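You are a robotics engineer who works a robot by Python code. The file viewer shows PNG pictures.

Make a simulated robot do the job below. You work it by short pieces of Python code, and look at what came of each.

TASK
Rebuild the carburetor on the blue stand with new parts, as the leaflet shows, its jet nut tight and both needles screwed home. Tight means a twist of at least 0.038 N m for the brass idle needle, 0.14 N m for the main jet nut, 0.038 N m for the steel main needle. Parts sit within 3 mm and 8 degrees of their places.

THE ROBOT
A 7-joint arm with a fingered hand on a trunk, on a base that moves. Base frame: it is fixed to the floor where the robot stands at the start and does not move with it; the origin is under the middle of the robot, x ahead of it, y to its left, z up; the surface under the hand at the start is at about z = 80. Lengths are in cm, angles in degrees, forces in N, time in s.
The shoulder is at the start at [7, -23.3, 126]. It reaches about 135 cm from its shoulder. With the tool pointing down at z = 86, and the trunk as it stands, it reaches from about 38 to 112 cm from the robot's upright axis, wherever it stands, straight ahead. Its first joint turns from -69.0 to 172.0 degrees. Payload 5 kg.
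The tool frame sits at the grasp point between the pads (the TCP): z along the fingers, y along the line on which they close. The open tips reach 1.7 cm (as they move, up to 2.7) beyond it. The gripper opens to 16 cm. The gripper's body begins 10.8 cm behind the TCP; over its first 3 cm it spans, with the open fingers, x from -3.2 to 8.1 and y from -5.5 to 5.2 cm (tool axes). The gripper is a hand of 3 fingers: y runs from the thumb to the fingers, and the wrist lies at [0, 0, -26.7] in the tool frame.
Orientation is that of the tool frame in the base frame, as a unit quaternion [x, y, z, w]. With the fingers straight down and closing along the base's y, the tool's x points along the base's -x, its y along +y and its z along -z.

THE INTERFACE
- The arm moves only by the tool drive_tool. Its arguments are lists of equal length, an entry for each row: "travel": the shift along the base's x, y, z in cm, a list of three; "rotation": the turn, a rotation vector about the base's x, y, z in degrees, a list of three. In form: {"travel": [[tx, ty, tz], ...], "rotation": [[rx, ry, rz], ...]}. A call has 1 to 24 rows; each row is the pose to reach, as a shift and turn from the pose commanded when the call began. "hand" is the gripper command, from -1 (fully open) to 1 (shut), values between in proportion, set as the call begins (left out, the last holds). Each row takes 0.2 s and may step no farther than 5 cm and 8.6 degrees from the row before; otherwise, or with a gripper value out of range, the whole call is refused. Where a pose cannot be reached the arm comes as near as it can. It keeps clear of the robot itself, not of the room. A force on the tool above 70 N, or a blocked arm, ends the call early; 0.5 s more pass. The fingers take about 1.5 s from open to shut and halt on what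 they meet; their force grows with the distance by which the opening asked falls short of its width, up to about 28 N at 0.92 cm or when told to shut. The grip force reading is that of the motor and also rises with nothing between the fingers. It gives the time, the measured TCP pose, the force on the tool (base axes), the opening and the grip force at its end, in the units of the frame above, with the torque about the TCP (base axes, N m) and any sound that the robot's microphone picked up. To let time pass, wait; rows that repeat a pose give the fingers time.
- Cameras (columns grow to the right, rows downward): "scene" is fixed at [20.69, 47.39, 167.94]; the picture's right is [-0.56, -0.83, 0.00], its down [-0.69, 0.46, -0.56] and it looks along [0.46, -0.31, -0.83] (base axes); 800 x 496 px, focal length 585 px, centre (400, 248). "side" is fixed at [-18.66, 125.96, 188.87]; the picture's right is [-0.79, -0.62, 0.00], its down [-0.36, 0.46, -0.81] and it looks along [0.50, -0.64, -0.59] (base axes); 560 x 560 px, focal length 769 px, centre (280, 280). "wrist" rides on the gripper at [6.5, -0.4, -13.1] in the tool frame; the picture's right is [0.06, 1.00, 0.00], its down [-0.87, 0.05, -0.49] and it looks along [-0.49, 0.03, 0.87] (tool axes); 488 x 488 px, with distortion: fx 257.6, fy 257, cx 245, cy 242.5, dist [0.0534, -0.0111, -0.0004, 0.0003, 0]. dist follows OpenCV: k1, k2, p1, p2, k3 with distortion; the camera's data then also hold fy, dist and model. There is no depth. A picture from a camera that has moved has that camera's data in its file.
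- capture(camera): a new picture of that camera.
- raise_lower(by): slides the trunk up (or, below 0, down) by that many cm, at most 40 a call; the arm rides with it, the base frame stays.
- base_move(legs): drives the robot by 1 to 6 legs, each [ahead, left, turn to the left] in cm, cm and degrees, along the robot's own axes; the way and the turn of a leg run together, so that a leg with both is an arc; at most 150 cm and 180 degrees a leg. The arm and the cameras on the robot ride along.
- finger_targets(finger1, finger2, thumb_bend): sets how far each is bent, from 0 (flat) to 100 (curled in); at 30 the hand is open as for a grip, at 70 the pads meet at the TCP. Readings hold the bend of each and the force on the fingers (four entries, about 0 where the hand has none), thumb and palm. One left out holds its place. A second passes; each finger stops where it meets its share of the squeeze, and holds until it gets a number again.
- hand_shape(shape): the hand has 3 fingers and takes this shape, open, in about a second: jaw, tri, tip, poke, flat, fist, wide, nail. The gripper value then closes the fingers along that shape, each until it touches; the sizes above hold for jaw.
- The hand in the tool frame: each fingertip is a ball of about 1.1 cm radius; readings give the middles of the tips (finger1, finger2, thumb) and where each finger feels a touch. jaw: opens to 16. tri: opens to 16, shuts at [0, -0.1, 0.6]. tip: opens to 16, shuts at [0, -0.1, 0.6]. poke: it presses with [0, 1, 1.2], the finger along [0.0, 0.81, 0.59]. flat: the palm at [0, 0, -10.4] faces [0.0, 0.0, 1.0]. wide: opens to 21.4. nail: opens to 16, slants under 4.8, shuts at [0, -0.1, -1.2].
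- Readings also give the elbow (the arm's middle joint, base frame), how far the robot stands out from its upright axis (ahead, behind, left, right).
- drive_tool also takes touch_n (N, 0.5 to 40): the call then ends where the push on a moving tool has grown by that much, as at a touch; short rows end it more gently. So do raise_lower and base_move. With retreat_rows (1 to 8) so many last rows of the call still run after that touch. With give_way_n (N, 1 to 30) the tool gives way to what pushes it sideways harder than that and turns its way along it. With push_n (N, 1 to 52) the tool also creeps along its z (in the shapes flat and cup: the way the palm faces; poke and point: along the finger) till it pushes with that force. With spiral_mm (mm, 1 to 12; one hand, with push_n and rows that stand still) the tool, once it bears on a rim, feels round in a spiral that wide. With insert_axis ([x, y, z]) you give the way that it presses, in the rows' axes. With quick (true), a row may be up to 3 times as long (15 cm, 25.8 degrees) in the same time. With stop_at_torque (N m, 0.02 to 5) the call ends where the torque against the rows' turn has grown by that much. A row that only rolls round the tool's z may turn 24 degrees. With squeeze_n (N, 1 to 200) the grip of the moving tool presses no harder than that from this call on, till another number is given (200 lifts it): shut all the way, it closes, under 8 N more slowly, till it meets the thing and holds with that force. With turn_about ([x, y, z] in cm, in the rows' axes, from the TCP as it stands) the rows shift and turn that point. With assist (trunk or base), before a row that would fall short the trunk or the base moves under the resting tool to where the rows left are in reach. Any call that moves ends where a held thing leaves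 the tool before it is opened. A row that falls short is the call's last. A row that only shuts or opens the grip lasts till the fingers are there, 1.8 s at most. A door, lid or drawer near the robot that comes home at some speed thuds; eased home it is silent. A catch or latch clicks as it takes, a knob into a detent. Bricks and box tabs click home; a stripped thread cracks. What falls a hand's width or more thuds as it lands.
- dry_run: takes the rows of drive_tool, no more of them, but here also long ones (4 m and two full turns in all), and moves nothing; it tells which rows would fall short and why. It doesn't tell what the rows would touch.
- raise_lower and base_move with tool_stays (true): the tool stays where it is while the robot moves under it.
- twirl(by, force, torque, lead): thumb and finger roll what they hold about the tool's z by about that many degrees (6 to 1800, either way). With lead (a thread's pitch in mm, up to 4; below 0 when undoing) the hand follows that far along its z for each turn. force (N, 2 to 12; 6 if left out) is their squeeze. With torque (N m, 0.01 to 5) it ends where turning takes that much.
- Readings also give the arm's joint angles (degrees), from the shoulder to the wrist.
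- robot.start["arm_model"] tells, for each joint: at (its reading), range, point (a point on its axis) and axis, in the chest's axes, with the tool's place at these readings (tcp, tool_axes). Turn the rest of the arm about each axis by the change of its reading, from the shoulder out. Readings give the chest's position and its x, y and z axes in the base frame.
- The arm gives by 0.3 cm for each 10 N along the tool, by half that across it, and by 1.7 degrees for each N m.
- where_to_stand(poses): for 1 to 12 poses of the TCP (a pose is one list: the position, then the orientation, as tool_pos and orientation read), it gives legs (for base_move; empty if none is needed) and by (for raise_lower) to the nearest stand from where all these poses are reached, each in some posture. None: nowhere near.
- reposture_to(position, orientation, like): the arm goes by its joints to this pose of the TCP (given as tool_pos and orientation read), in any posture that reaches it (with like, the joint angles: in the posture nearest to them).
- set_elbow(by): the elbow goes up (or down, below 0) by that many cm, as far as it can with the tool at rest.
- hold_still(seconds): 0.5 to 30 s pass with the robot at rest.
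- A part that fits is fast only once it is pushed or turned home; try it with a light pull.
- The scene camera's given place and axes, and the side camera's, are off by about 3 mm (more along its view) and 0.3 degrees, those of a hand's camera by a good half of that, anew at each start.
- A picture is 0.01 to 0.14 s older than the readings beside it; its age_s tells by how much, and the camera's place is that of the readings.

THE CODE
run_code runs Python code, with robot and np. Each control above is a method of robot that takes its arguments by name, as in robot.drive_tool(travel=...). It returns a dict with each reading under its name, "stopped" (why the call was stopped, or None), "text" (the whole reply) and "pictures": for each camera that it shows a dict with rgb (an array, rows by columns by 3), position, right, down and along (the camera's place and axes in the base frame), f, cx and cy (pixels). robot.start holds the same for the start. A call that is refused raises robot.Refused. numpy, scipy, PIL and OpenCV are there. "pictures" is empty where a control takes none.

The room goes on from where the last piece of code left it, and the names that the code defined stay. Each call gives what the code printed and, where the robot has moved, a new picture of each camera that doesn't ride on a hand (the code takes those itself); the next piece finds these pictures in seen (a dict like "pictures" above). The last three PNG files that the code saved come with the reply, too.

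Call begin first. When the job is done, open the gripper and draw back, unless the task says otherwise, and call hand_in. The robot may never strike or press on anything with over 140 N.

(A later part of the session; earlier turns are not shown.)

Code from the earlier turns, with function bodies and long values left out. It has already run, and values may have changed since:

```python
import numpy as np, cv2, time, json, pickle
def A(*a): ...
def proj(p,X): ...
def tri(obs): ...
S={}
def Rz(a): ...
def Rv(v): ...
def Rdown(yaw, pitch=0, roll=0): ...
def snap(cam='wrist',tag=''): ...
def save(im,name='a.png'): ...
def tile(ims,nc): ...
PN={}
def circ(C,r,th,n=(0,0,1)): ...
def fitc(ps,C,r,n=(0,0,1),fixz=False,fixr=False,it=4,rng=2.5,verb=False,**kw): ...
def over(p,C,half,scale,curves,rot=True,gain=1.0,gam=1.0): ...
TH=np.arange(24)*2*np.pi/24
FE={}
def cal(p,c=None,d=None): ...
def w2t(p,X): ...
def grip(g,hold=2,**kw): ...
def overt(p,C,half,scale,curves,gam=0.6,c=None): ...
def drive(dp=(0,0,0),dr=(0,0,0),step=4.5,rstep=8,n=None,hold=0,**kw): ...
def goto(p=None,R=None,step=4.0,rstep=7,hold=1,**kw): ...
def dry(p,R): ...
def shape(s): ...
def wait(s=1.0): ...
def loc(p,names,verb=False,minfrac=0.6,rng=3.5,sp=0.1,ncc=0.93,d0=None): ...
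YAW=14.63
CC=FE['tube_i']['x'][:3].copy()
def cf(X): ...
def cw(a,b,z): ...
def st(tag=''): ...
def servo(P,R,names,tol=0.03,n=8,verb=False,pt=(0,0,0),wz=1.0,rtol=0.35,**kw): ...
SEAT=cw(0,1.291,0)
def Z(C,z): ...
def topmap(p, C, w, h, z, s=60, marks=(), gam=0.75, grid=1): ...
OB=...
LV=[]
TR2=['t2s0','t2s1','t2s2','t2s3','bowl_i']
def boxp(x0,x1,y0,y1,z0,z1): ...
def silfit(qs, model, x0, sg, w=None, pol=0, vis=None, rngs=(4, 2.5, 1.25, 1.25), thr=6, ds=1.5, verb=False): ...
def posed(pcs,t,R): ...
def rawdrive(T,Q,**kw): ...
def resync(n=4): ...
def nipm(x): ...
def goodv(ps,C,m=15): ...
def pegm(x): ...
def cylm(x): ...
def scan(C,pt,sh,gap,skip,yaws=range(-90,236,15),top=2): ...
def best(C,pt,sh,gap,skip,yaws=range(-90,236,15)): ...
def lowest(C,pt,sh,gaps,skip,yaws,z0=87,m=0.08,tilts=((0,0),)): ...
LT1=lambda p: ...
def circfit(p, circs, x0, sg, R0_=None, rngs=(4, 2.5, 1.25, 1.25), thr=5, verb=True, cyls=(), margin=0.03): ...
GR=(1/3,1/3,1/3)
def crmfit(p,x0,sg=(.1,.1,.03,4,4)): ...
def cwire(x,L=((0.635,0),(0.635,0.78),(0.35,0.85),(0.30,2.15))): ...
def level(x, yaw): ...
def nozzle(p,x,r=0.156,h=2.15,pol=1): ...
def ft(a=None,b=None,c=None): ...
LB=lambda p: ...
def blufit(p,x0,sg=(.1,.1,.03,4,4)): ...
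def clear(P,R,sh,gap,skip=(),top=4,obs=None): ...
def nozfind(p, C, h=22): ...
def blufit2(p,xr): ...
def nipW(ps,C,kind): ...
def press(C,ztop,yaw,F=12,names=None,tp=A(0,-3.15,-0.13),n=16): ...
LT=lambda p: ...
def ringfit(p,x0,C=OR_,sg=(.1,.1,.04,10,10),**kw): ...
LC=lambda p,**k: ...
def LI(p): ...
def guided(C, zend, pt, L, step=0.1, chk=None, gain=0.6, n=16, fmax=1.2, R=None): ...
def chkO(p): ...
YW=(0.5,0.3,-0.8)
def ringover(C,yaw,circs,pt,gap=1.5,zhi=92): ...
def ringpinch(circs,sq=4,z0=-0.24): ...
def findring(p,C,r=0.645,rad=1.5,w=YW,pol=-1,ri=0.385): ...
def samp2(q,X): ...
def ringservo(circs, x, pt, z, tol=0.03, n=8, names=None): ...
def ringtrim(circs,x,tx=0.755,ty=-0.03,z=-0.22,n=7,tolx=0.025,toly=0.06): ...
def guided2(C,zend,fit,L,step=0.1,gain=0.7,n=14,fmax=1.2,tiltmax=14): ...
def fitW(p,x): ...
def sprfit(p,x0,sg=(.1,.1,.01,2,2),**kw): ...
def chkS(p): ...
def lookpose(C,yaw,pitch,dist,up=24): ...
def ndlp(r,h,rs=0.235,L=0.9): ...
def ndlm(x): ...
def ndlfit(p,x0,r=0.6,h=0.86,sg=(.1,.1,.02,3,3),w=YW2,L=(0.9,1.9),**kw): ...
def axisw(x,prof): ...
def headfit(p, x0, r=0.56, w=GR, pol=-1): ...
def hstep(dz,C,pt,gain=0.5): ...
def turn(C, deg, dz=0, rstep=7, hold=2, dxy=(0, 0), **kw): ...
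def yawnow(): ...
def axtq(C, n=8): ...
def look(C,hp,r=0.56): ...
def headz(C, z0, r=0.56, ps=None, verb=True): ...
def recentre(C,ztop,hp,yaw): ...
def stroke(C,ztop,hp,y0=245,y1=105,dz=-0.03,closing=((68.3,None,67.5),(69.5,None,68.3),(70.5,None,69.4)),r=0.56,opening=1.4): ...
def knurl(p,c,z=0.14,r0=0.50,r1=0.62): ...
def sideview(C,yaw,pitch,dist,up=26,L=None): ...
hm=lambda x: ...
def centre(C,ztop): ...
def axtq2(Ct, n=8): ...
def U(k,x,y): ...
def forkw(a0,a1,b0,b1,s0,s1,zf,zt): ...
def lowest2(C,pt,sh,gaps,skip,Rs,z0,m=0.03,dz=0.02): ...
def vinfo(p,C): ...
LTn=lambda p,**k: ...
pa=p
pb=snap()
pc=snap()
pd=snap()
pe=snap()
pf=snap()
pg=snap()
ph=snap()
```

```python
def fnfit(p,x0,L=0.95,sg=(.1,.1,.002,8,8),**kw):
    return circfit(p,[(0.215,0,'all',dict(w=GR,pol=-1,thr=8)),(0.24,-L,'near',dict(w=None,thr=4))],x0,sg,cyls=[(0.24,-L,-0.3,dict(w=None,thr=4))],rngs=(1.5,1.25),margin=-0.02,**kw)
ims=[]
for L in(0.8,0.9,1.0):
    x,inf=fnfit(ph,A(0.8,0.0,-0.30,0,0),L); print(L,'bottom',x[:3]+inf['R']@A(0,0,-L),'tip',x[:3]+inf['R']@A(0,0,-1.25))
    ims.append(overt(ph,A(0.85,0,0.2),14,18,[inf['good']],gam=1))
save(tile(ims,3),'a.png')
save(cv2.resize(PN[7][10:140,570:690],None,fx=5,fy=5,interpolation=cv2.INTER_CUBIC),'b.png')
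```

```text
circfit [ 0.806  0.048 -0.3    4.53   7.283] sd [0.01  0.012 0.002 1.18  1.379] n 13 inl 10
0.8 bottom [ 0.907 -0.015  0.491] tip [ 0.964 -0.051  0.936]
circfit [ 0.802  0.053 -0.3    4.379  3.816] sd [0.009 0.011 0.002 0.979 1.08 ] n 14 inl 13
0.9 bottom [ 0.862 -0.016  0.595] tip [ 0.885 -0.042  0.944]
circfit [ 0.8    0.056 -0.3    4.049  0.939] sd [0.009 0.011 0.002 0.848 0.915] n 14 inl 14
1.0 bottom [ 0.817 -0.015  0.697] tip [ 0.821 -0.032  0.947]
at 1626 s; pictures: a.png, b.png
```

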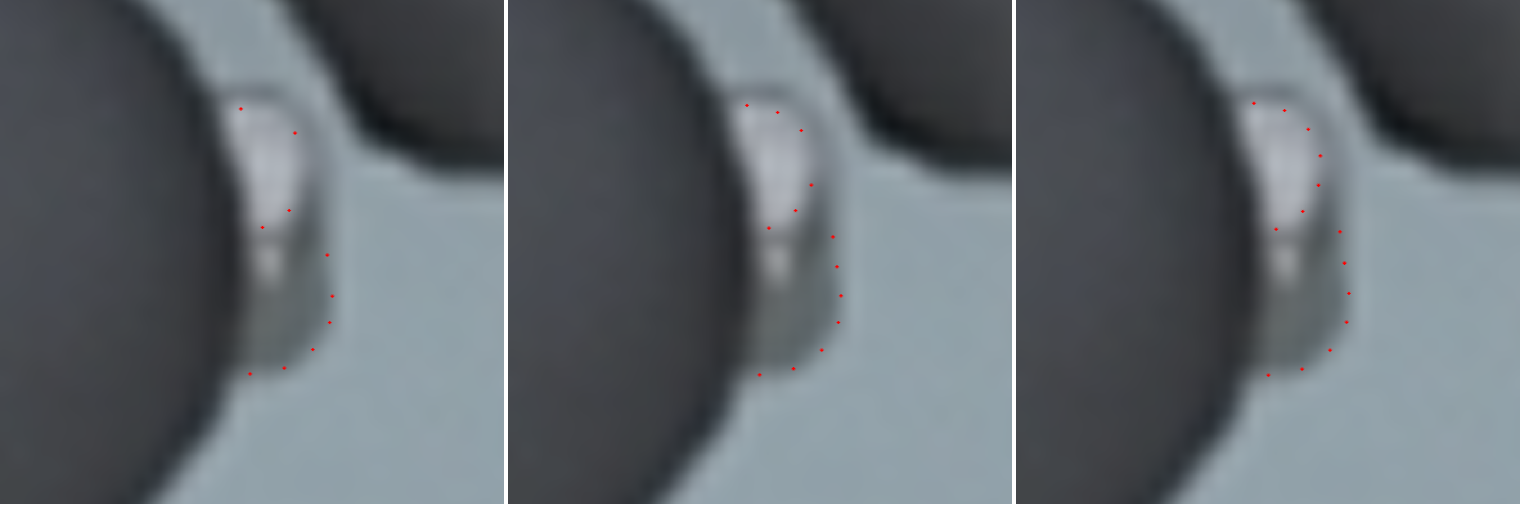

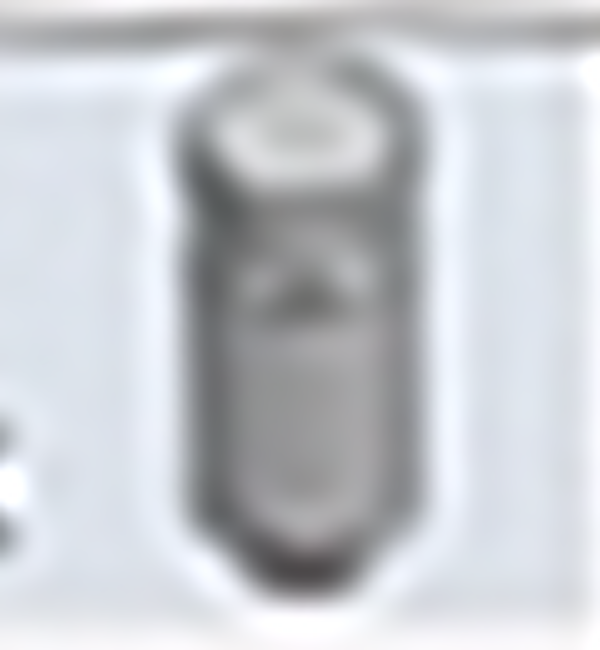

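```python
xfn=x.copy(); fb=xfn[:3]+inf['R']@A(0,0,-1.0); print(fb)
Rs=[((y,rl),Rdown(y)@Rv([rl,0,0]).T) for y in range(-75,256,15) for rl in(0,3)]
o=lowest2(SEAT,fb,'nail',[(-0.19,-0.57,-0.14),0.2,0.6],('fn','fnH'),Rs,88.0,m=0.02,dz=0.01)
print(sorted(o)[:40])
```

```text
[ 0.817 -0.015  0.697]
[(88.52, (75, 3), 'forkP2'), (88.7, (60, 3), 'forkM0'), (88.7, (75, 0), 'forkP2'), (88.7, (240, 0), 'forkM2'), (88.71, (45, 3), 'forkM0'), (88.71, (150, 0), 'forkM2'), (88.72, (90, 0), 'forkP2'), (88.72, (105, 0), 'forkP2'), (88.72, (165, 0), 'forkM2'), (88.72, (210, 0), 'forkM2'), (88.72, (225, 0), 'forkM2'), (88.73, (-75, 3), 'tube2'), (88.73, (255, 3), 'forkP0'), (88.74, (30, 3), 'tube2'), (88.74, (45, 0), 'forkM0'), (88.74, (60, 0), 'forkM0'), (88.74, (240, 3), 'forkM2'), (88.74, (255, 0), 'forkP0'), (88.75, (-75, 0), 'forkP0'), (88.75, (-60, 0), 'forkP0'), (88.75, (-45, 0), 'forkP0'), (88.75, (-30, 0), 'forkM0'), (88.75, (-15, 0), 'forkM0'), (88.75, (0, 0), 'forkM0'), (88.75, (15, 0), 'forkM0'), (88.75, (30, 0), 'forkM0'), (88.75, (90, 3), 'forkP2'), (88.75, (105, 3), 'forkP2'), (88.75, (120, 0), 'forkP2'), (88.75, (135, 0), 'forkP2'), (88.75, (180, 0), 'forkM2'), (88.75, (195, 0), 'forkM2'), (88.76, (-60, 3), 'tube2'), (88.76, (150, 3), 'forkP2'), (88.76, (165, 3), 'forkM2'), (88.76, (210, 3), 'forkM2'), (88.77, (225, 3), 'forkM2'), (88.79, (-45, 3), 'tube2'), (88.79, (15, 3), 'tube2'), (88.79, (180, 3), 'forkM2')]
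at 1626 s; pictures: none, as the robot has not moved
```

```python
del OB['fn']
R=Rdown(150)@Rv([1,0,0]).T
goto(Z(S['cp'],93),None,step=1.5)
p0=S['cp'].copy(); p1=Z(SEAT,92.3)-R@fb
for i in(1,2): goto(p0+(p1-p0)*i/2,Rdown(20+65*i) if i<2 else R,step=1.5,rstep=4)
st()
goto(Z(SEAT,89.9)-R@fb,R,step=0.8)
p=servo(Z(SEAT,89.5),R,LC,pt=fb,tol=0.03,wz=0.3,n=5,verb=True); st()
x,inf=fnfit(p,xfn,1.0)
SC=[circ(Z(SEAT,88.38),0.32,TH),circ(Z(SEAT,88.38),0.51,TH)]
save(tile([overt(p,A(0.85,0,0.8),30,12,[]),overt(p,A(0.85,0,0.8),30,12,[inf['good']]+[w2t(p,c) for c in SC])],2),'a.png')
save(over(p,Z(CC,88),110,5,[p['eX']],gam=0.8),'b.png')
```

```text
z 92.91 gap 0.01 gf 2.5 ff [1.2, 0.0, 0.1, 0.1, 1.2, 0.0] F [0.1, 0.4, 0.7] T [0.01, 0.0, 0.01] tips [[1.48, 0.95, -1.2], [-1.45, 0.76, -1.26], [-0.06, -1.13, -1.33]]  {'touch': [[0.9, 0.17, -0.24], None, [0.73, -0.19, -0.21]]}
 servo [-0.006  0.064 -0.323] [-0.016 -0.199  0.044] 10
 servo [-0.05   0.007  0.017] [-0.078 -0.186 -0.026] 9
 servo [ 0.016 -0.027  0.014] [ 0.026 -0.179  0.017] 9
 servo [0.006 0.019 0.057] [ 0.002 -0.164  0.014] 9
servo end [0.006 0.019 0.057] [ 0.002 -0.164  0.014] it 3 n 9
 z 90.12 gap 0.01 gf 2.6 ff [1.2, 0.0, 0.0, 0.0, 1.3, 0.1] F [0.0, 0.1, 0.0] T [-0.02, -0.06, 0.0] tips [[1.48, 0.95, -1.2], [-1.45, 0.76, -1.26], [-0.06, -1.13, -1.33]]  {'touch': [[0.86, 0.15, -0.16], None, [0.68, -0.2, -0.21]]}
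circfit [ 0.783  0.009 -0.3    1.192  3.177] sd [0.013 0.01  0.002 0.842 1.199] n 14 inl 13
at 1638 s; pictures: scene, side, a.png, b.png
```

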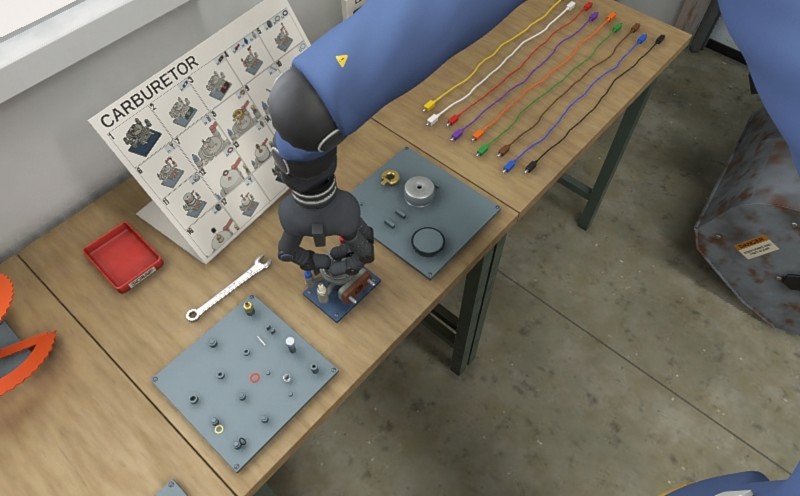

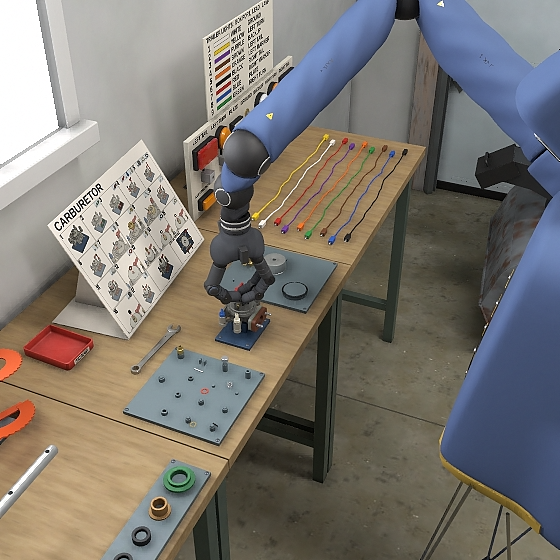

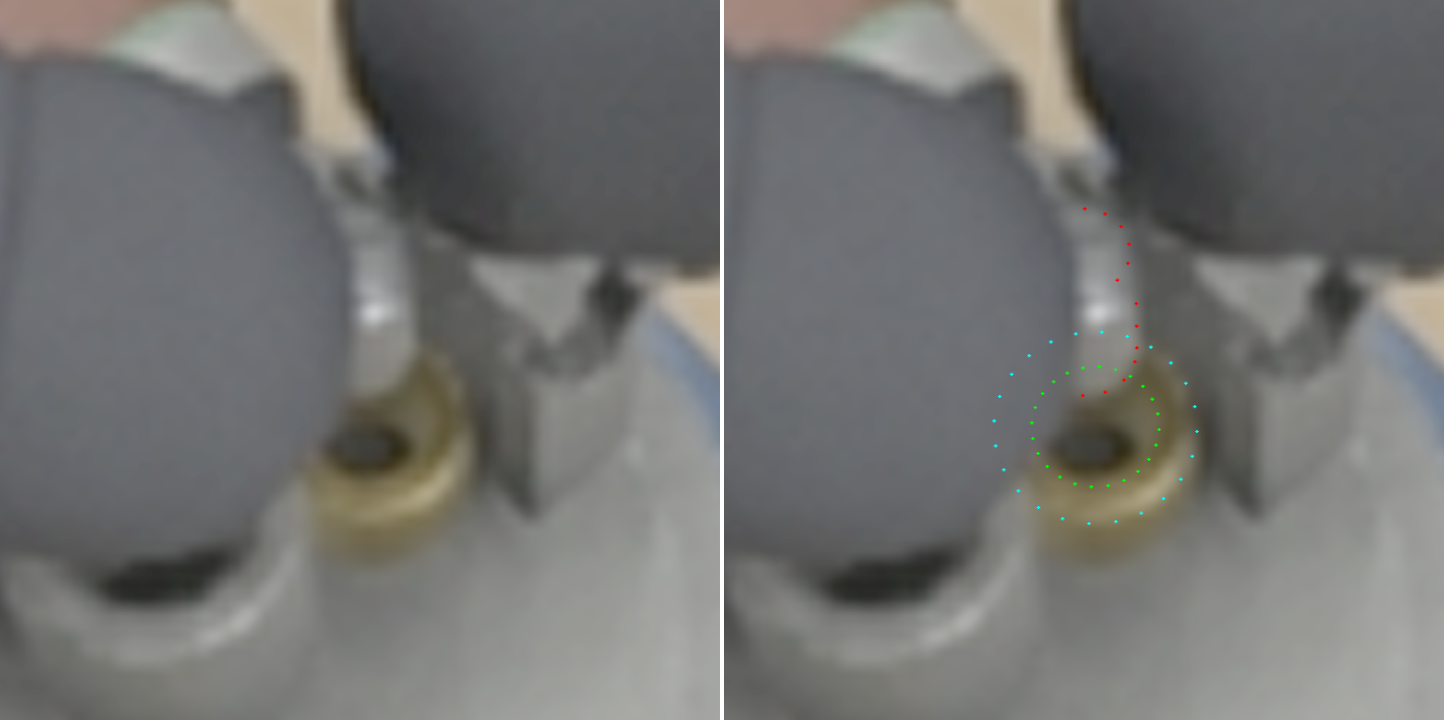

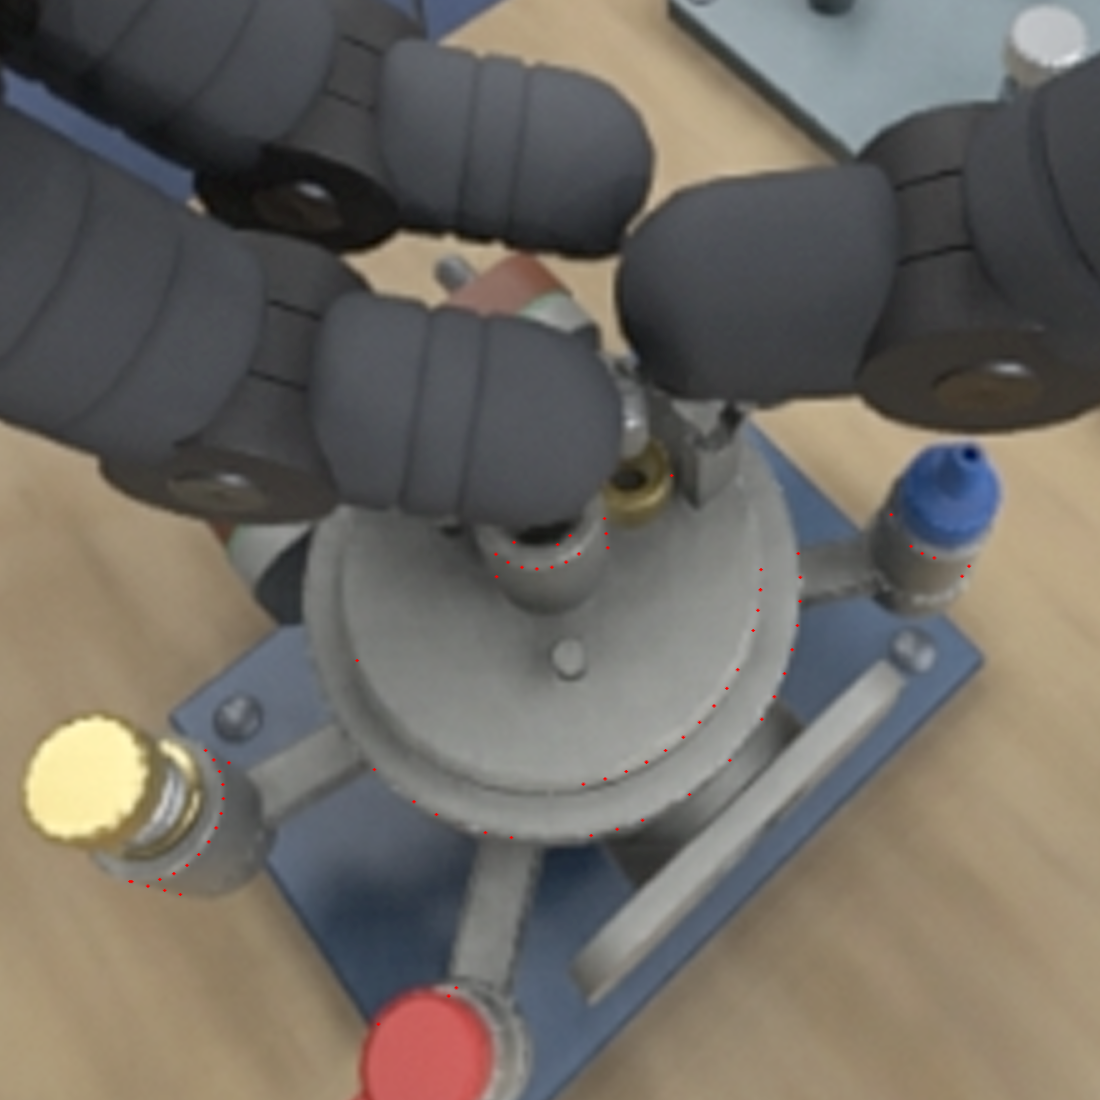

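```python
fb=A(0.825,-0.015,0.70)
log=guided(SEAT,88.78,fb,LC,step=0.17,gain=0.6,n=10,fmax=0.5)
p=log[-1]; st(); x,inf=fnfit(p,xfn,1.0)
print('seat in tool',w2t(p,Z(SEAT,88.38)))
save(tile([overt(p,A(0.85,0,0.8),30,12,[]),overt(p,A(0.85,0,0.8),30,12,[inf['good']]+[w2t(p,c) for c in SC])],2),'a.png')
```

```text
z 89.45 e [-0.005  0.026] ff [1.2 0.  1.3] F [0.0, 0.1, 0.0]  
z 89.31 e [-0.019  0.066] ff [1.2 0.1 1.2] F [0.0, 0.13, -0.33]  
z 89.12 e [-0.01  -0.048] ff [1.3 0.1 1.2] F [0.02, 0.32, -0.66]  
z 88.94 e [ 0.062 -0.041] ff [1.1 0.  1.2] F [0.08, 0.33, -0.36]  
z 88.81 e [-0.028  0.046] ff [1.2 0.  1.2] F [0.21, 0.19, 0.09]  
z 88.72 e [-0.015 -0.064] ff [1.5 0.1 1.3] F [0.05, -0.09, 0.0]  
 z 89.27 gap 0.01 gf 2.5 ff [1.5, 0.1, 0.1, 0.1, 1.3, 0.0] F [0.05, -0.09, 0.0] T [0.0, -0.02, 0.0] tips [[1.48, 0.95, -1.2], [-1.45, 0.76, -1.26], [-0.06, -1.13, -1.33]]  {'touch': [[1.03, 0.27, -0.2], None, [0.67, -0.17, -0.22]]}
circfit [ 0.743  0.017 -0.3   -0.093  6.783] sd [0.015 0.011 0.002 0.948 1.355] n 13 inl 12
seat in tool [0.845 0.041 1.044]
at 1641 s; pictures: scene, side, a.png
```

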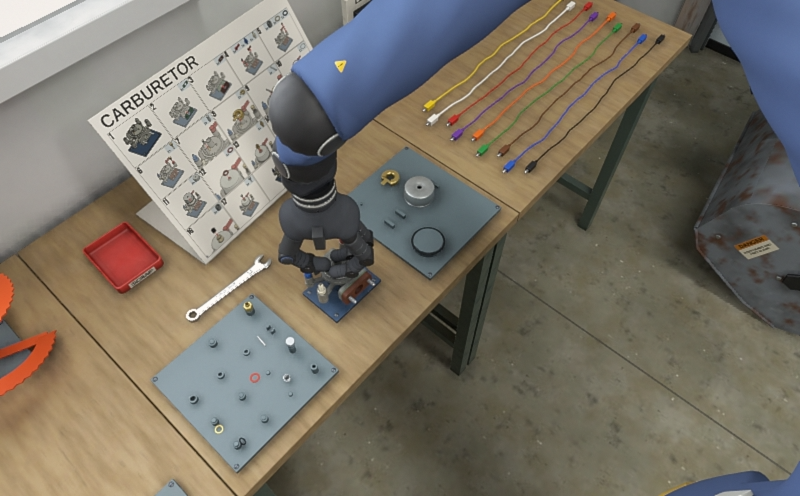

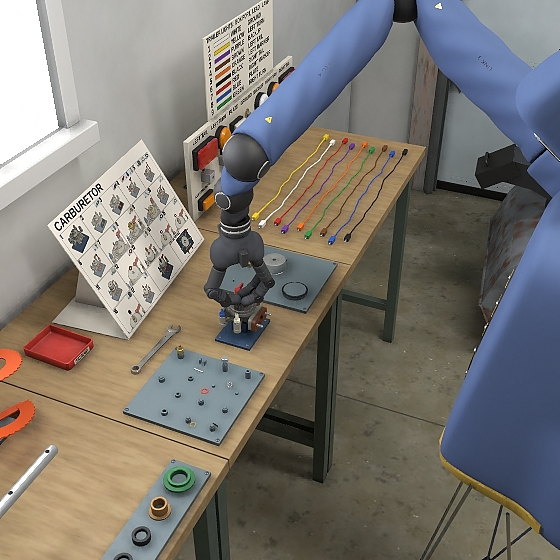

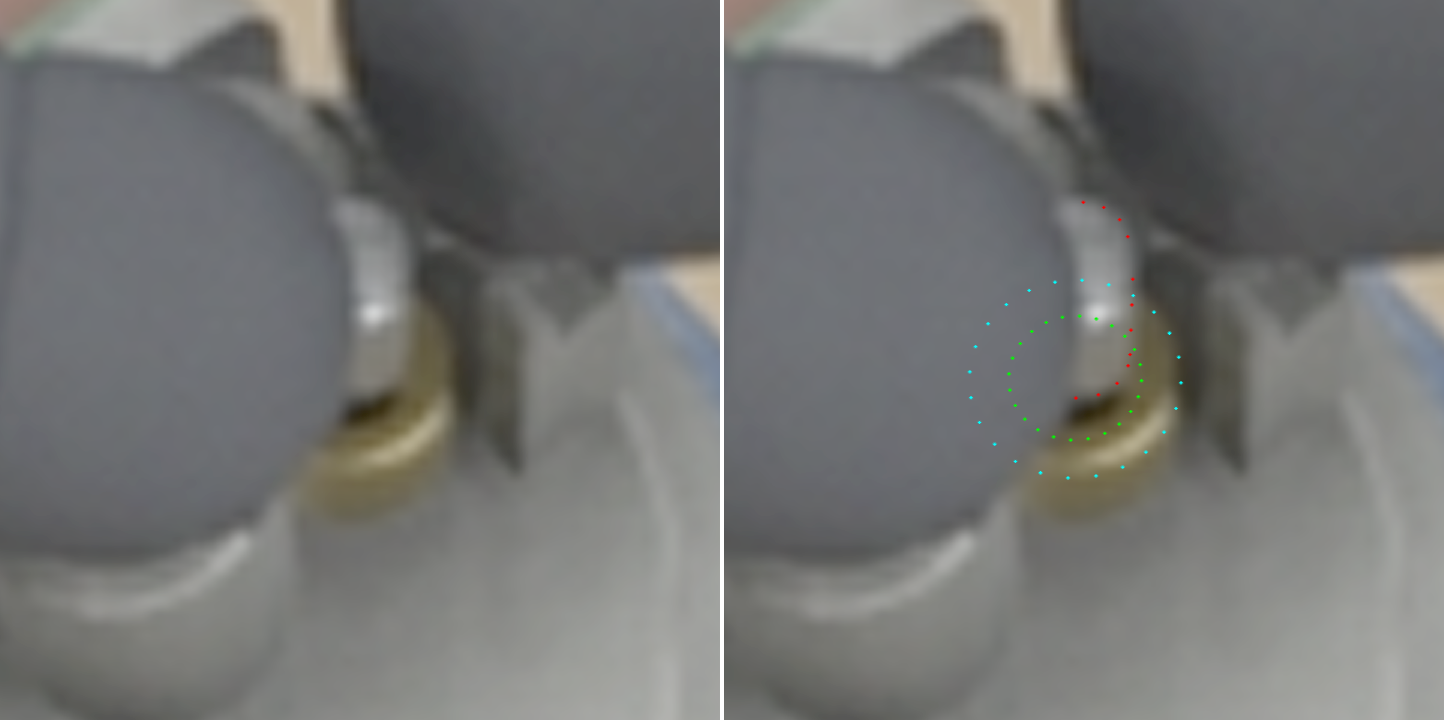

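```python
grip(0.5,hold=3); st(); p1=snap(); LC(p1)
drive((0,0,0.6),step=0.3,hold=1); grip(2.0); p2=snap(); LC(p2); st()
save(tile([over(q,Z(SEAT,88.6),30,12,[],gam=0.7) for q in(p1,p2)],2),'a.png')
```

```text
z 89.27 gap 0.41 gf 0.0 ff [0.1, 0.0, 0.1, 0.0, 0.0, 0.0] F [0.22, 0.09, 0.29] T [0.02, 0.01, 0.01] tips [[1.51, 1.31, -1.12], [-1.55, 1.09, -1.32], [0.01, -1.44, -1.35]]  
 z 90.01 gap 1.89 gf 0.1 ff [0.0, 0.0, 0.0, 0.0, 0.0, 0.0] F [0.1, -0.05, 0.13] T [0.01, -0.01, -0.01] tips [[1.51, 2.2, -1.25], [-1.48, 1.98, -1.2], [0.02, -2.09, -1.28]]
at 1645 s; pictures: scene, side, a.png
```

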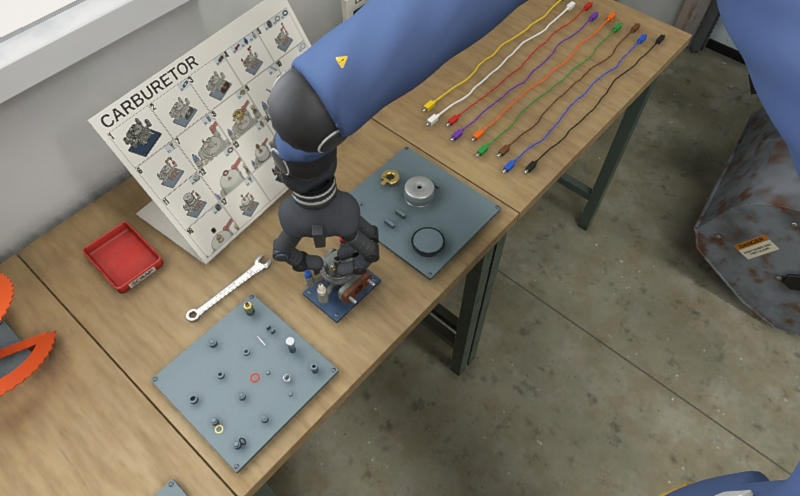

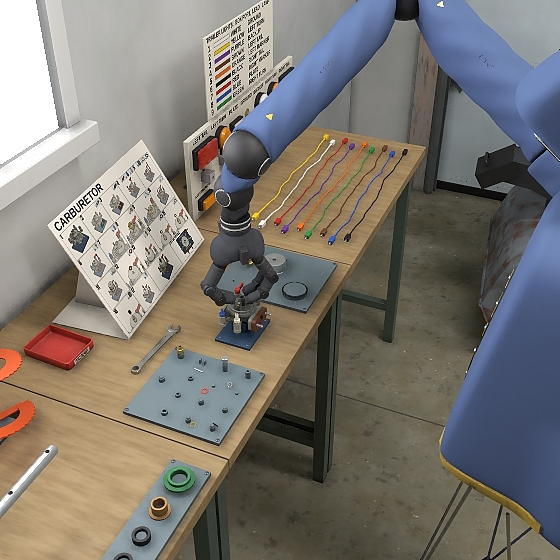

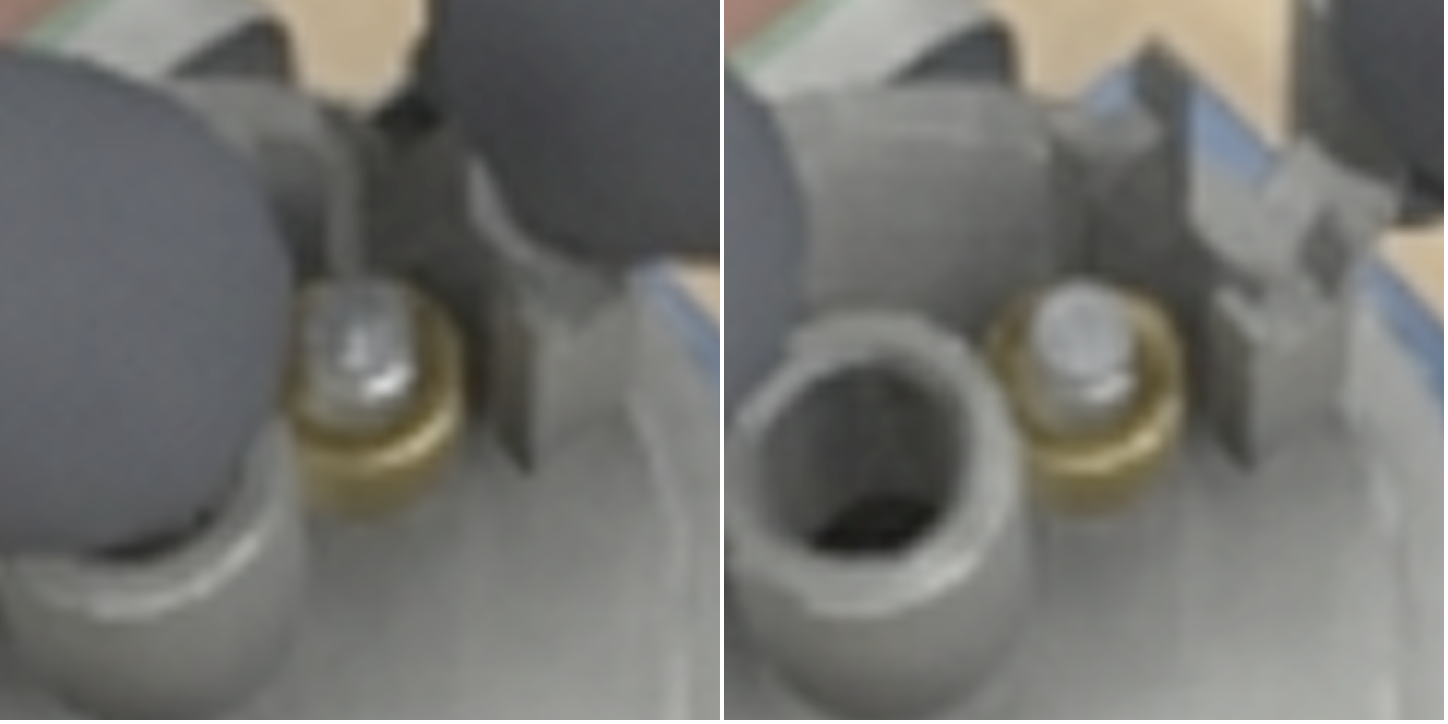

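```python
drive((0,0,3),step=1.5); shape('tip'); grip(9)
DV=[]
for yaw,pitch in((195,22),(105,22),(15,22),(-70,22)):
    p=sideview(Z(CC,88.3),yaw,pitch,14.0,up=24)
    if p is not None: DV.append(p)
xn_=fitc(DV,Z(SEAT,88.85),0.23,verb=True); print(cf(xn_[:3]))
ims=[over(p,cw(0,0.7,88.3),55,7,[circ(xn_[:3],xn_[3],TH)],gam=0.9) for p in DV]
save(tile(ims,2),'a.png')
```

```text
TCP [-4.491 -0.314 91.083] [(0.93, 'idlN', 0)]
too close
TCP [-0.314  4.491 91.083] [(2.07, 'bluN', 2)]
TCP [ 4.491  0.314 91.083] [(0.91, 'bluN', 0)]
too close
TCP [ 0.704 -4.446 91.083] [(2.37, 'hubC', 0)]
[68.391 28.732 88.882  0.239] n 56 med 0.172
[ 0.008  1.289 88.882]
at 1667 s; pictures: scene, side, a.png
```

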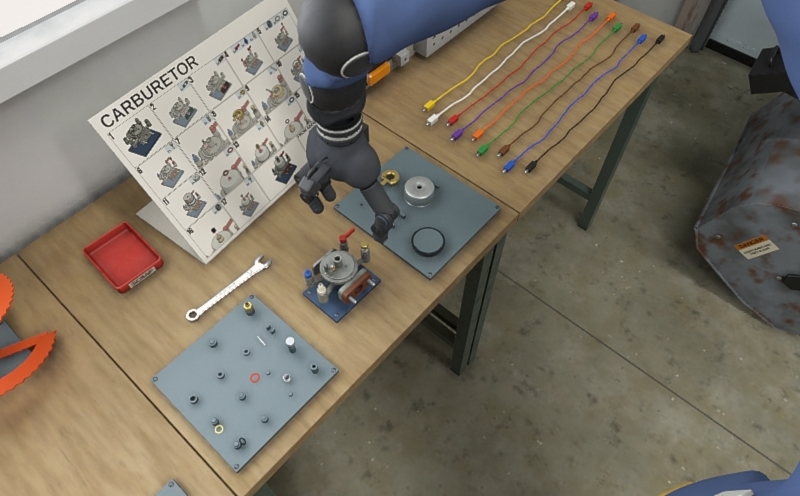

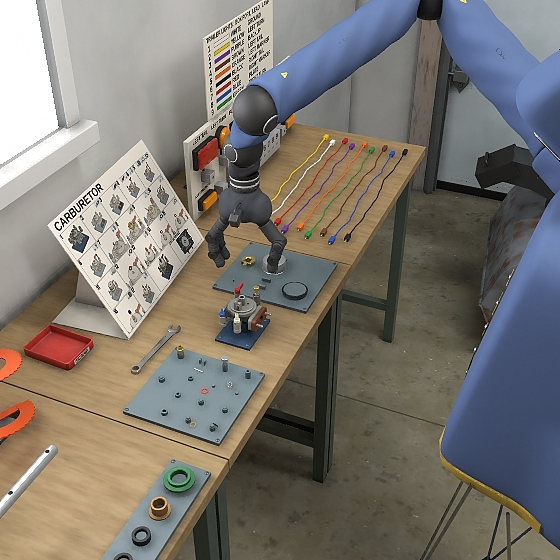

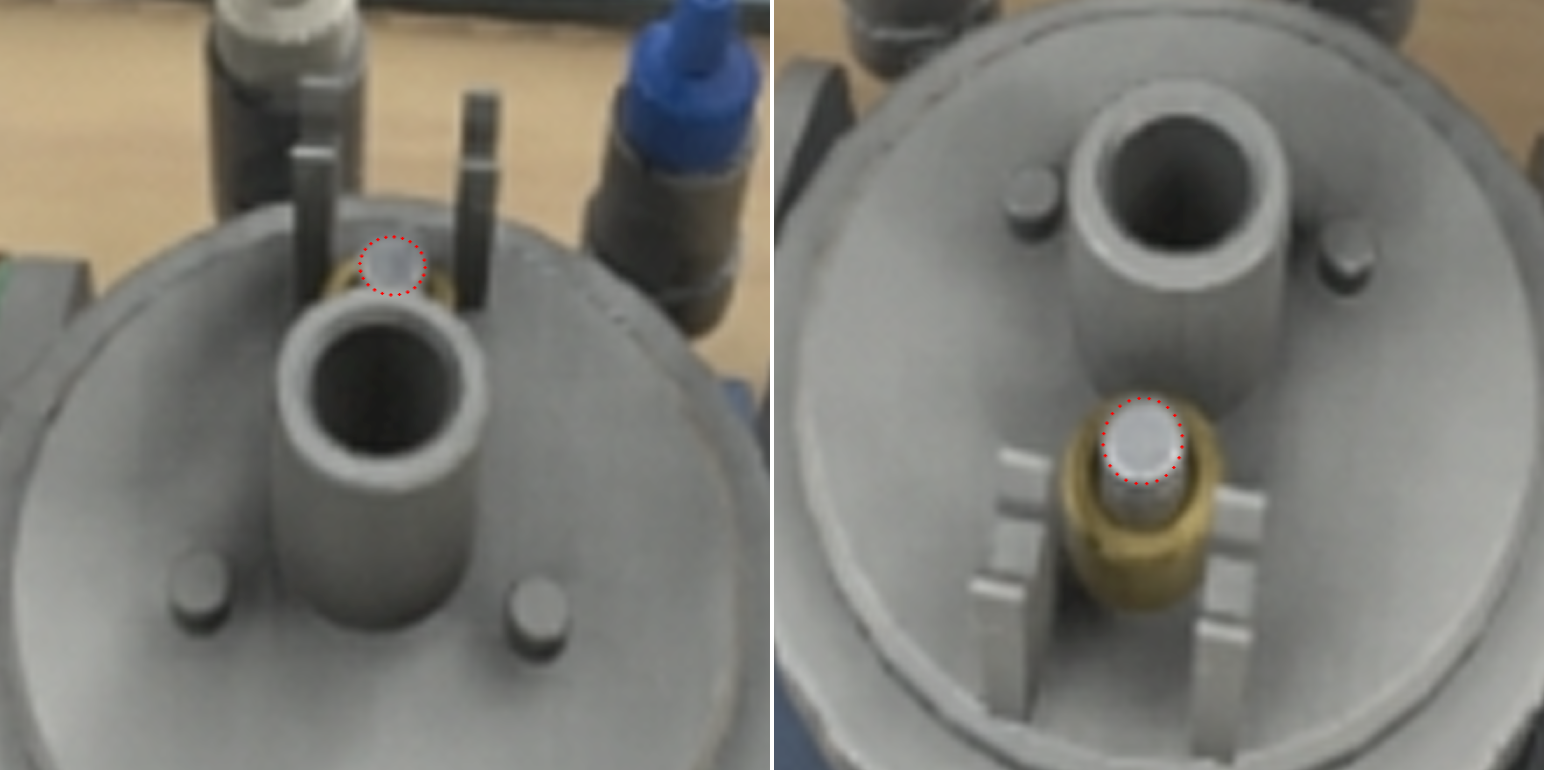

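```python
for s in(1,-1):
    x=fitc(DV,cw(1.2*s,-0.55,87.9),0.2,verb=True); print(cf(x[:3]))
print(TR2,{k:(cf(FE[k]['x'][:3]).round(2),FE[k]['x'][3].round(2)) if k in FE else 'KP' for k in TR2})
L2=lambda p,**k: loc(p,TR2,minfrac=0.6,**k)
FL=cw(9.65,-23.2,0)
FLV=[]
for yaw,pitch,d in((-70,20,15),(15,20,15.5),(105,20,15),(195,20,15.5),(150,0,16)):
    p=sideview(Z(FL,81.7),yaw,pitch,d,up=22,L=L2)
    if p is not None: FLV.append(p); L2(p,verb=True)
ims=[over(p,Z(FL,81.7),52,5,[],gam=0.9) for p in FLV]
save(tile(ims,3),'a.png')
```

```text
[69.964 27.183 87.955  0.188] n 57 med 0.111
[ 1.139 -0.606 87.955]
[67.714 26.592 87.971  0.205] n 58 med 0.199
[-1.187 -0.61  87.971]
['t2s0', 't2s1', 't2s2', 't2s3', 'bowl_i'] {'t2s0': (array([ 12.86, -11.83,  80.91]), np.float64(0.42)), 't2s1': (array([ 12.8 , -31.62,  80.92]), np.float64(0.41)), 't2s2': (array([ -9.93, -11.77,  80.9 ]), np.float64(0.41)), 't2s3': (array([ -9.99, -31.57,  80.91]), np.float64(0.41)), 'bowl_i': (array([  2.99, -23.96,  83.35]), np.float64(0.45))}
TCP [ 10.241 -26.851  84.995] [(0.4, 'bowl', 2)]
too close
TCP [ 13.108 -22.936  85.439] [(2.1, 'tray2', 0)]
loc [-0.097 -0.029  0.085 -0.003 -0.     0.01 ] sd [0.017 0.023 0.013] t2s0:0.01 t2s1:0.01
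TCP [  9.38  -19.512  84.995] [(-0.3, 'bowl', 0)]
too close
TCP [  6.192 -23.464  85.439] [(2.1, 'tray2', 0)]
loc [ 0.03  -0.057  0.053 -0.093  0.045  0.071] sd [0.012 0.017 0.017] t2s1:0.03 t2s2:0.05 t2s3:0.17 bowl_i:0.31
TCP [  6.305 -20.232  84.526] [(-0.69, 'bowl', 0)]
too close
at 1688 s; pictures: scene, side, a.png
```

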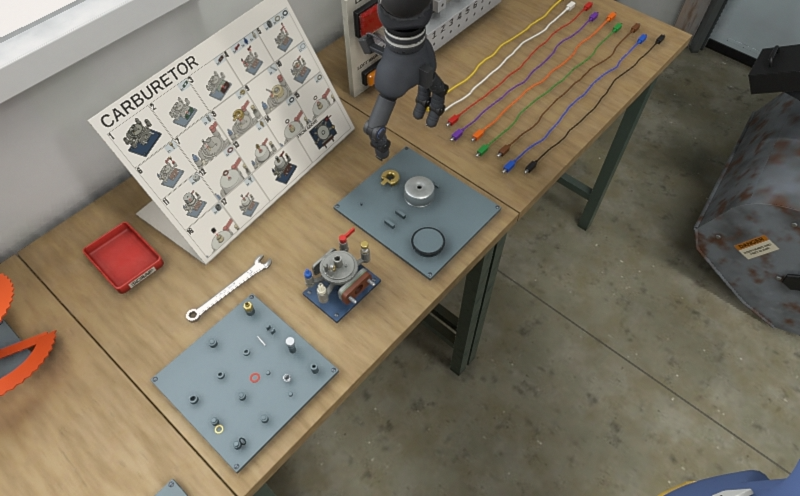

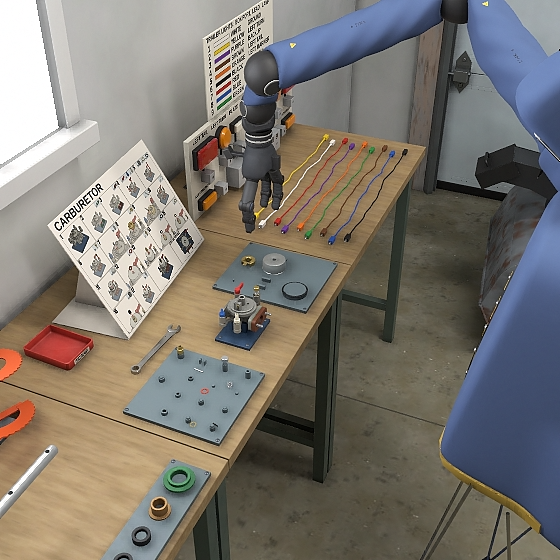

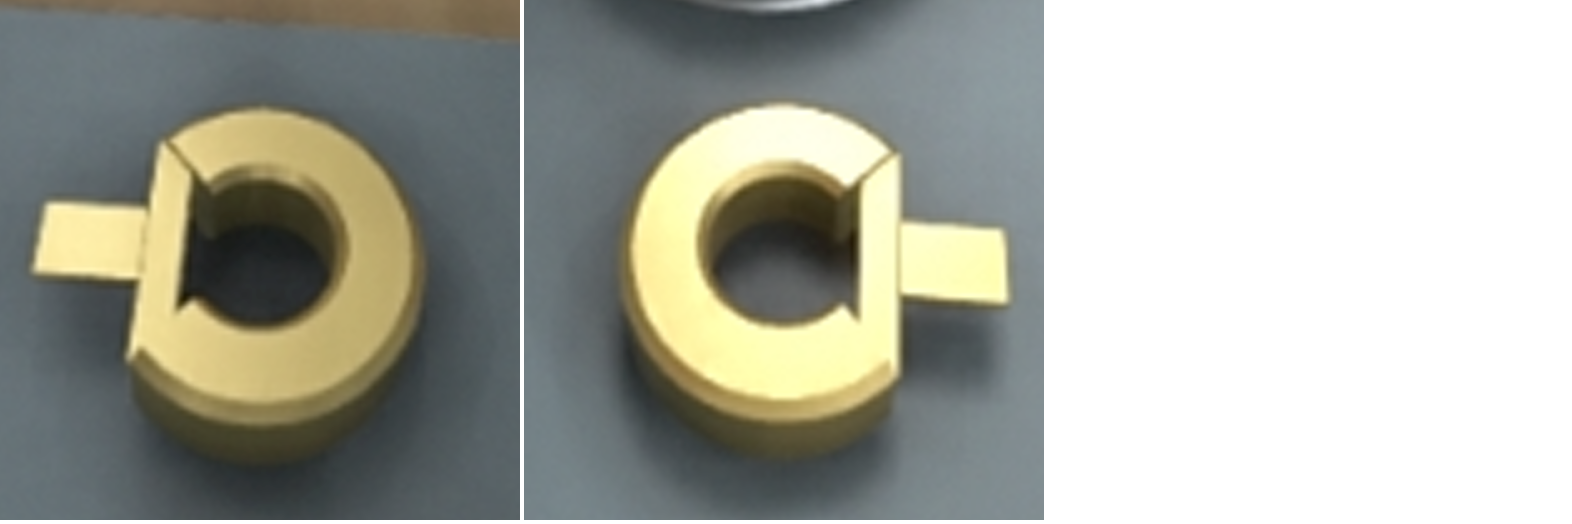

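```python
ims=[topmap(p,cw(9.65,-22.7,0),6,5,81.95,s=130,gam=1.0,grid=0.5) for p in FLV]
save(tile(ims,2),'a.png')
# corners of the tab, by hand from the last crops
def un2(p,C,half,s,xy): c=proj(cal(p),C); return c+ (A(2*half*s-1,2*half*s-1)-A(xy))/s-half
C0=Z(FL,81.7)
for nm,u1,u2 in(('tabA',(45,202),(1009-524,304)),('tabB',(33,273),(1003-524,231)),('brA',(163,141),(899-524,377)),('brB',(128,357),(898-524,151)),('inA',(191,175),(858-524,322)),('inB',(175,313),(860-524,182))):
    X,e=tri([(cal(FLV[0]),un2(FLV[0],C0,52,5,u1)),(cal(FLV[1]),un2(FLV[1],C0,52,5,u2))]); print(nm,cf(X),e)
```

```text
tabA [ 10.03  -20.801  81.891] [[-0.11, -0.01], [-0.11, 0.0]]
tabB [  9.233 -20.822  81.887] [[0.1, 0.01], [0.1, -0.0]]
brA [ 10.863 -21.979  81.905] [[0.36, 0.03], [0.42, 0.01]]
brB [  8.413 -21.968  81.965] [[-0.06, -0.01], [-0.05, 0.0]]
inA [ 10.402 -22.381  82.006] [[-0.06, -0.0], [-0.07, -0.0]]
inB [  8.859 -22.392  82.01 ] [[-0.14, -0.01], [-0.13, -0.0]]
at 1688 s; pictures: a.png
```

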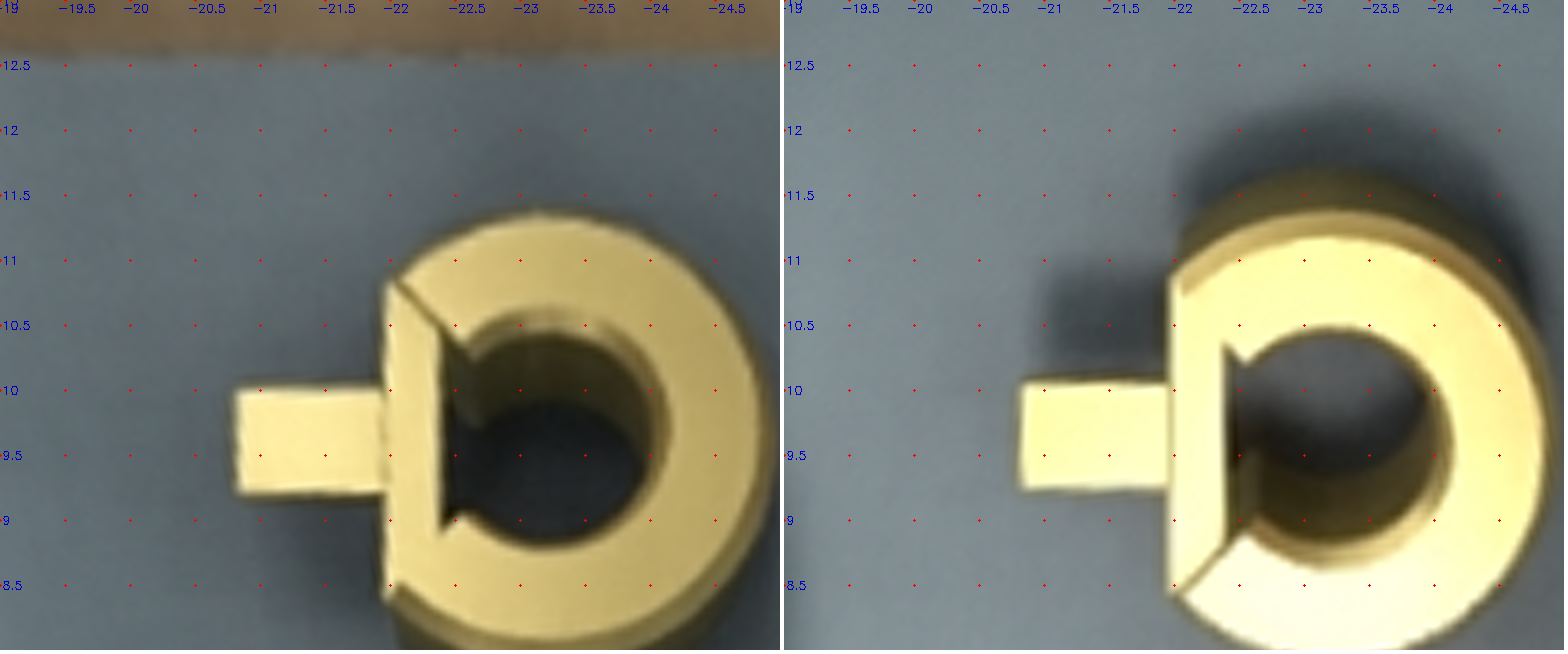

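```python
def arcp(r,z,a0=45,a1=315,n=40):
    t=np.radians(np.linspace(a0,a1,n)); return np.c_[-r*np.sin(t),r*np.cos(t),np.full(n,float(z))]
def floatp(ro=1.70,h=1.13,ch=0.13,tw=0.40,tl=2.39,tz=0.97):
    return [np.r_[arcp(ro-ch,0),arcp(ro,ch),arcp(ro,h-ch),arcp(ro-ch,h)],boxp(-tw,tw,1.1,tl,tz-0.08,tz),boxp(-1.22,1.22,0.85,1.23,tz-0.03,tz+0.06)]
def flm(x): return posed(floatp(*x[6:]),x[:3],Rv([x[3],x[4],0])@Rz(x[5]))
vs=FLV+[q for q in goodv(LV,Z(FL,81.7),40) if 'd' in q]; print(len(vs))
xfl,inf=silfit([cal(q) for q in vs],flm,np.r_[cw(9.635,-23.2,80.92),0,0,YAW,1.7,1.13,0.13,0.40,2.39,0.97],[.1,.1,.02,0,0,3,.05,.08,.05,.03,.05,.08],w=YW['w'] if isinstance(YW,dict) else YW,pol=-1,rngs=(2.5,1.25,1.25),verb=True)
print(cf(xfl[:3]))
save(tile([over(q,Z(FL,81.7),52,5,[X],gam=0.9) for q,X in zip(vs[:6],inf['X'])],3),'a.png')
FL=Z(xfl[:3],0); pf_=A(0,0.21,-0.13)
for th in(50,55,58,62,66,72):
    R=Rdown(YAW+180+th)
    print(th,[clear(Z(FL,80.95)-R@pf_,R,'nail',g,skip=('float','tab','tray2','bench'),top=1)[0] for g in(2.9,3.7)],[clear(Z(CC,87.98)-R@pf_,R,'nail',g,top=2) for g in(2.9,3.7)])
print(S['r']['joint angles'],yawnow())
R=Rdown(YAW+180+56); print(dry(Z(FL,90),R))
```

```text
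6
silfit [83.888  7.465 80.916  0.     0.    14.5    1.717  1.135  0.083  0.399  2.389  1.013] 
  sd [0.002 0.002 0.017 0.    0.    0.068 0.002 0.033 0.017 0.002 0.003 0.017] n 669 inl 519 med 0.22
[  9.631 -23.202  80.916]
50 [(0.85, 'bowl', 2), (0.86, 'bowl', 2)] [[(0.25, 'forkM', 2), (0.36, 'deck', 0)], [(0.36, 'deck', 0), (0.56, 'forkM', 2)]]
55 [(0.36, 'bowl', 2), (0.43, 'bowl', 2)] [[(0.36, 'deck', 0), (0.41, 'forkM', 2)], [(0.36, 'deck', 0), (0.67, 'hubC', 1)]]
58 [(0.07, 'bowl', 2), (0.13, 'bowl', 2)] [[(0.36, 'deck', 0), (0.5, 'forkM', 2)], [(0.36, 'deck', 0), (0.66, 'hubC', 1)]]
62 [(-0.32, 'bowl', 2), (-0.28, 'bowl', 2)] [[(0.36, 'deck', 0), (0.63, 'forkM', 2)], [(0.36, 'deck', 0), (0.68, 'hubC', 1)]]
66 [(-0.7, 'bowl', 2), (-0.68, 'bowl', 2)] [[(0.36, 'deck', 0), (0.76, 'forkM', 2)], [(0.36, 'deck', 0), (0.72, 'hubC', 1)]]
72 [(-1.18, 'bowl', 2), (-1.26, 'bowl', 2)] [[(0.36, 'deck', 0), (0.85, 'rim', 2)], [(0.36, 'deck', 0), (0.83, 'hubC', 1)]]
[121.4, 27.1, -127.1, 95.2, -66.1, 25.5, -130.8] 195.0
would fall short: row 7 (row 7: joint 3, 7 at its end (1 is at the shoulder); short by 0.7 cm and 6.0 degrees; another posture of the arm reaches the last pose; with assist the robot looks for a place from which the rows are in reach)
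fingertips at the last pose, as now bent (base frame): [[89.6, 7.0, 89.3], [88.7, 4.1, 89.3], [78.6, 9.3, 89.4]]
at 1688 s; pictures: scene, side, a.png
```

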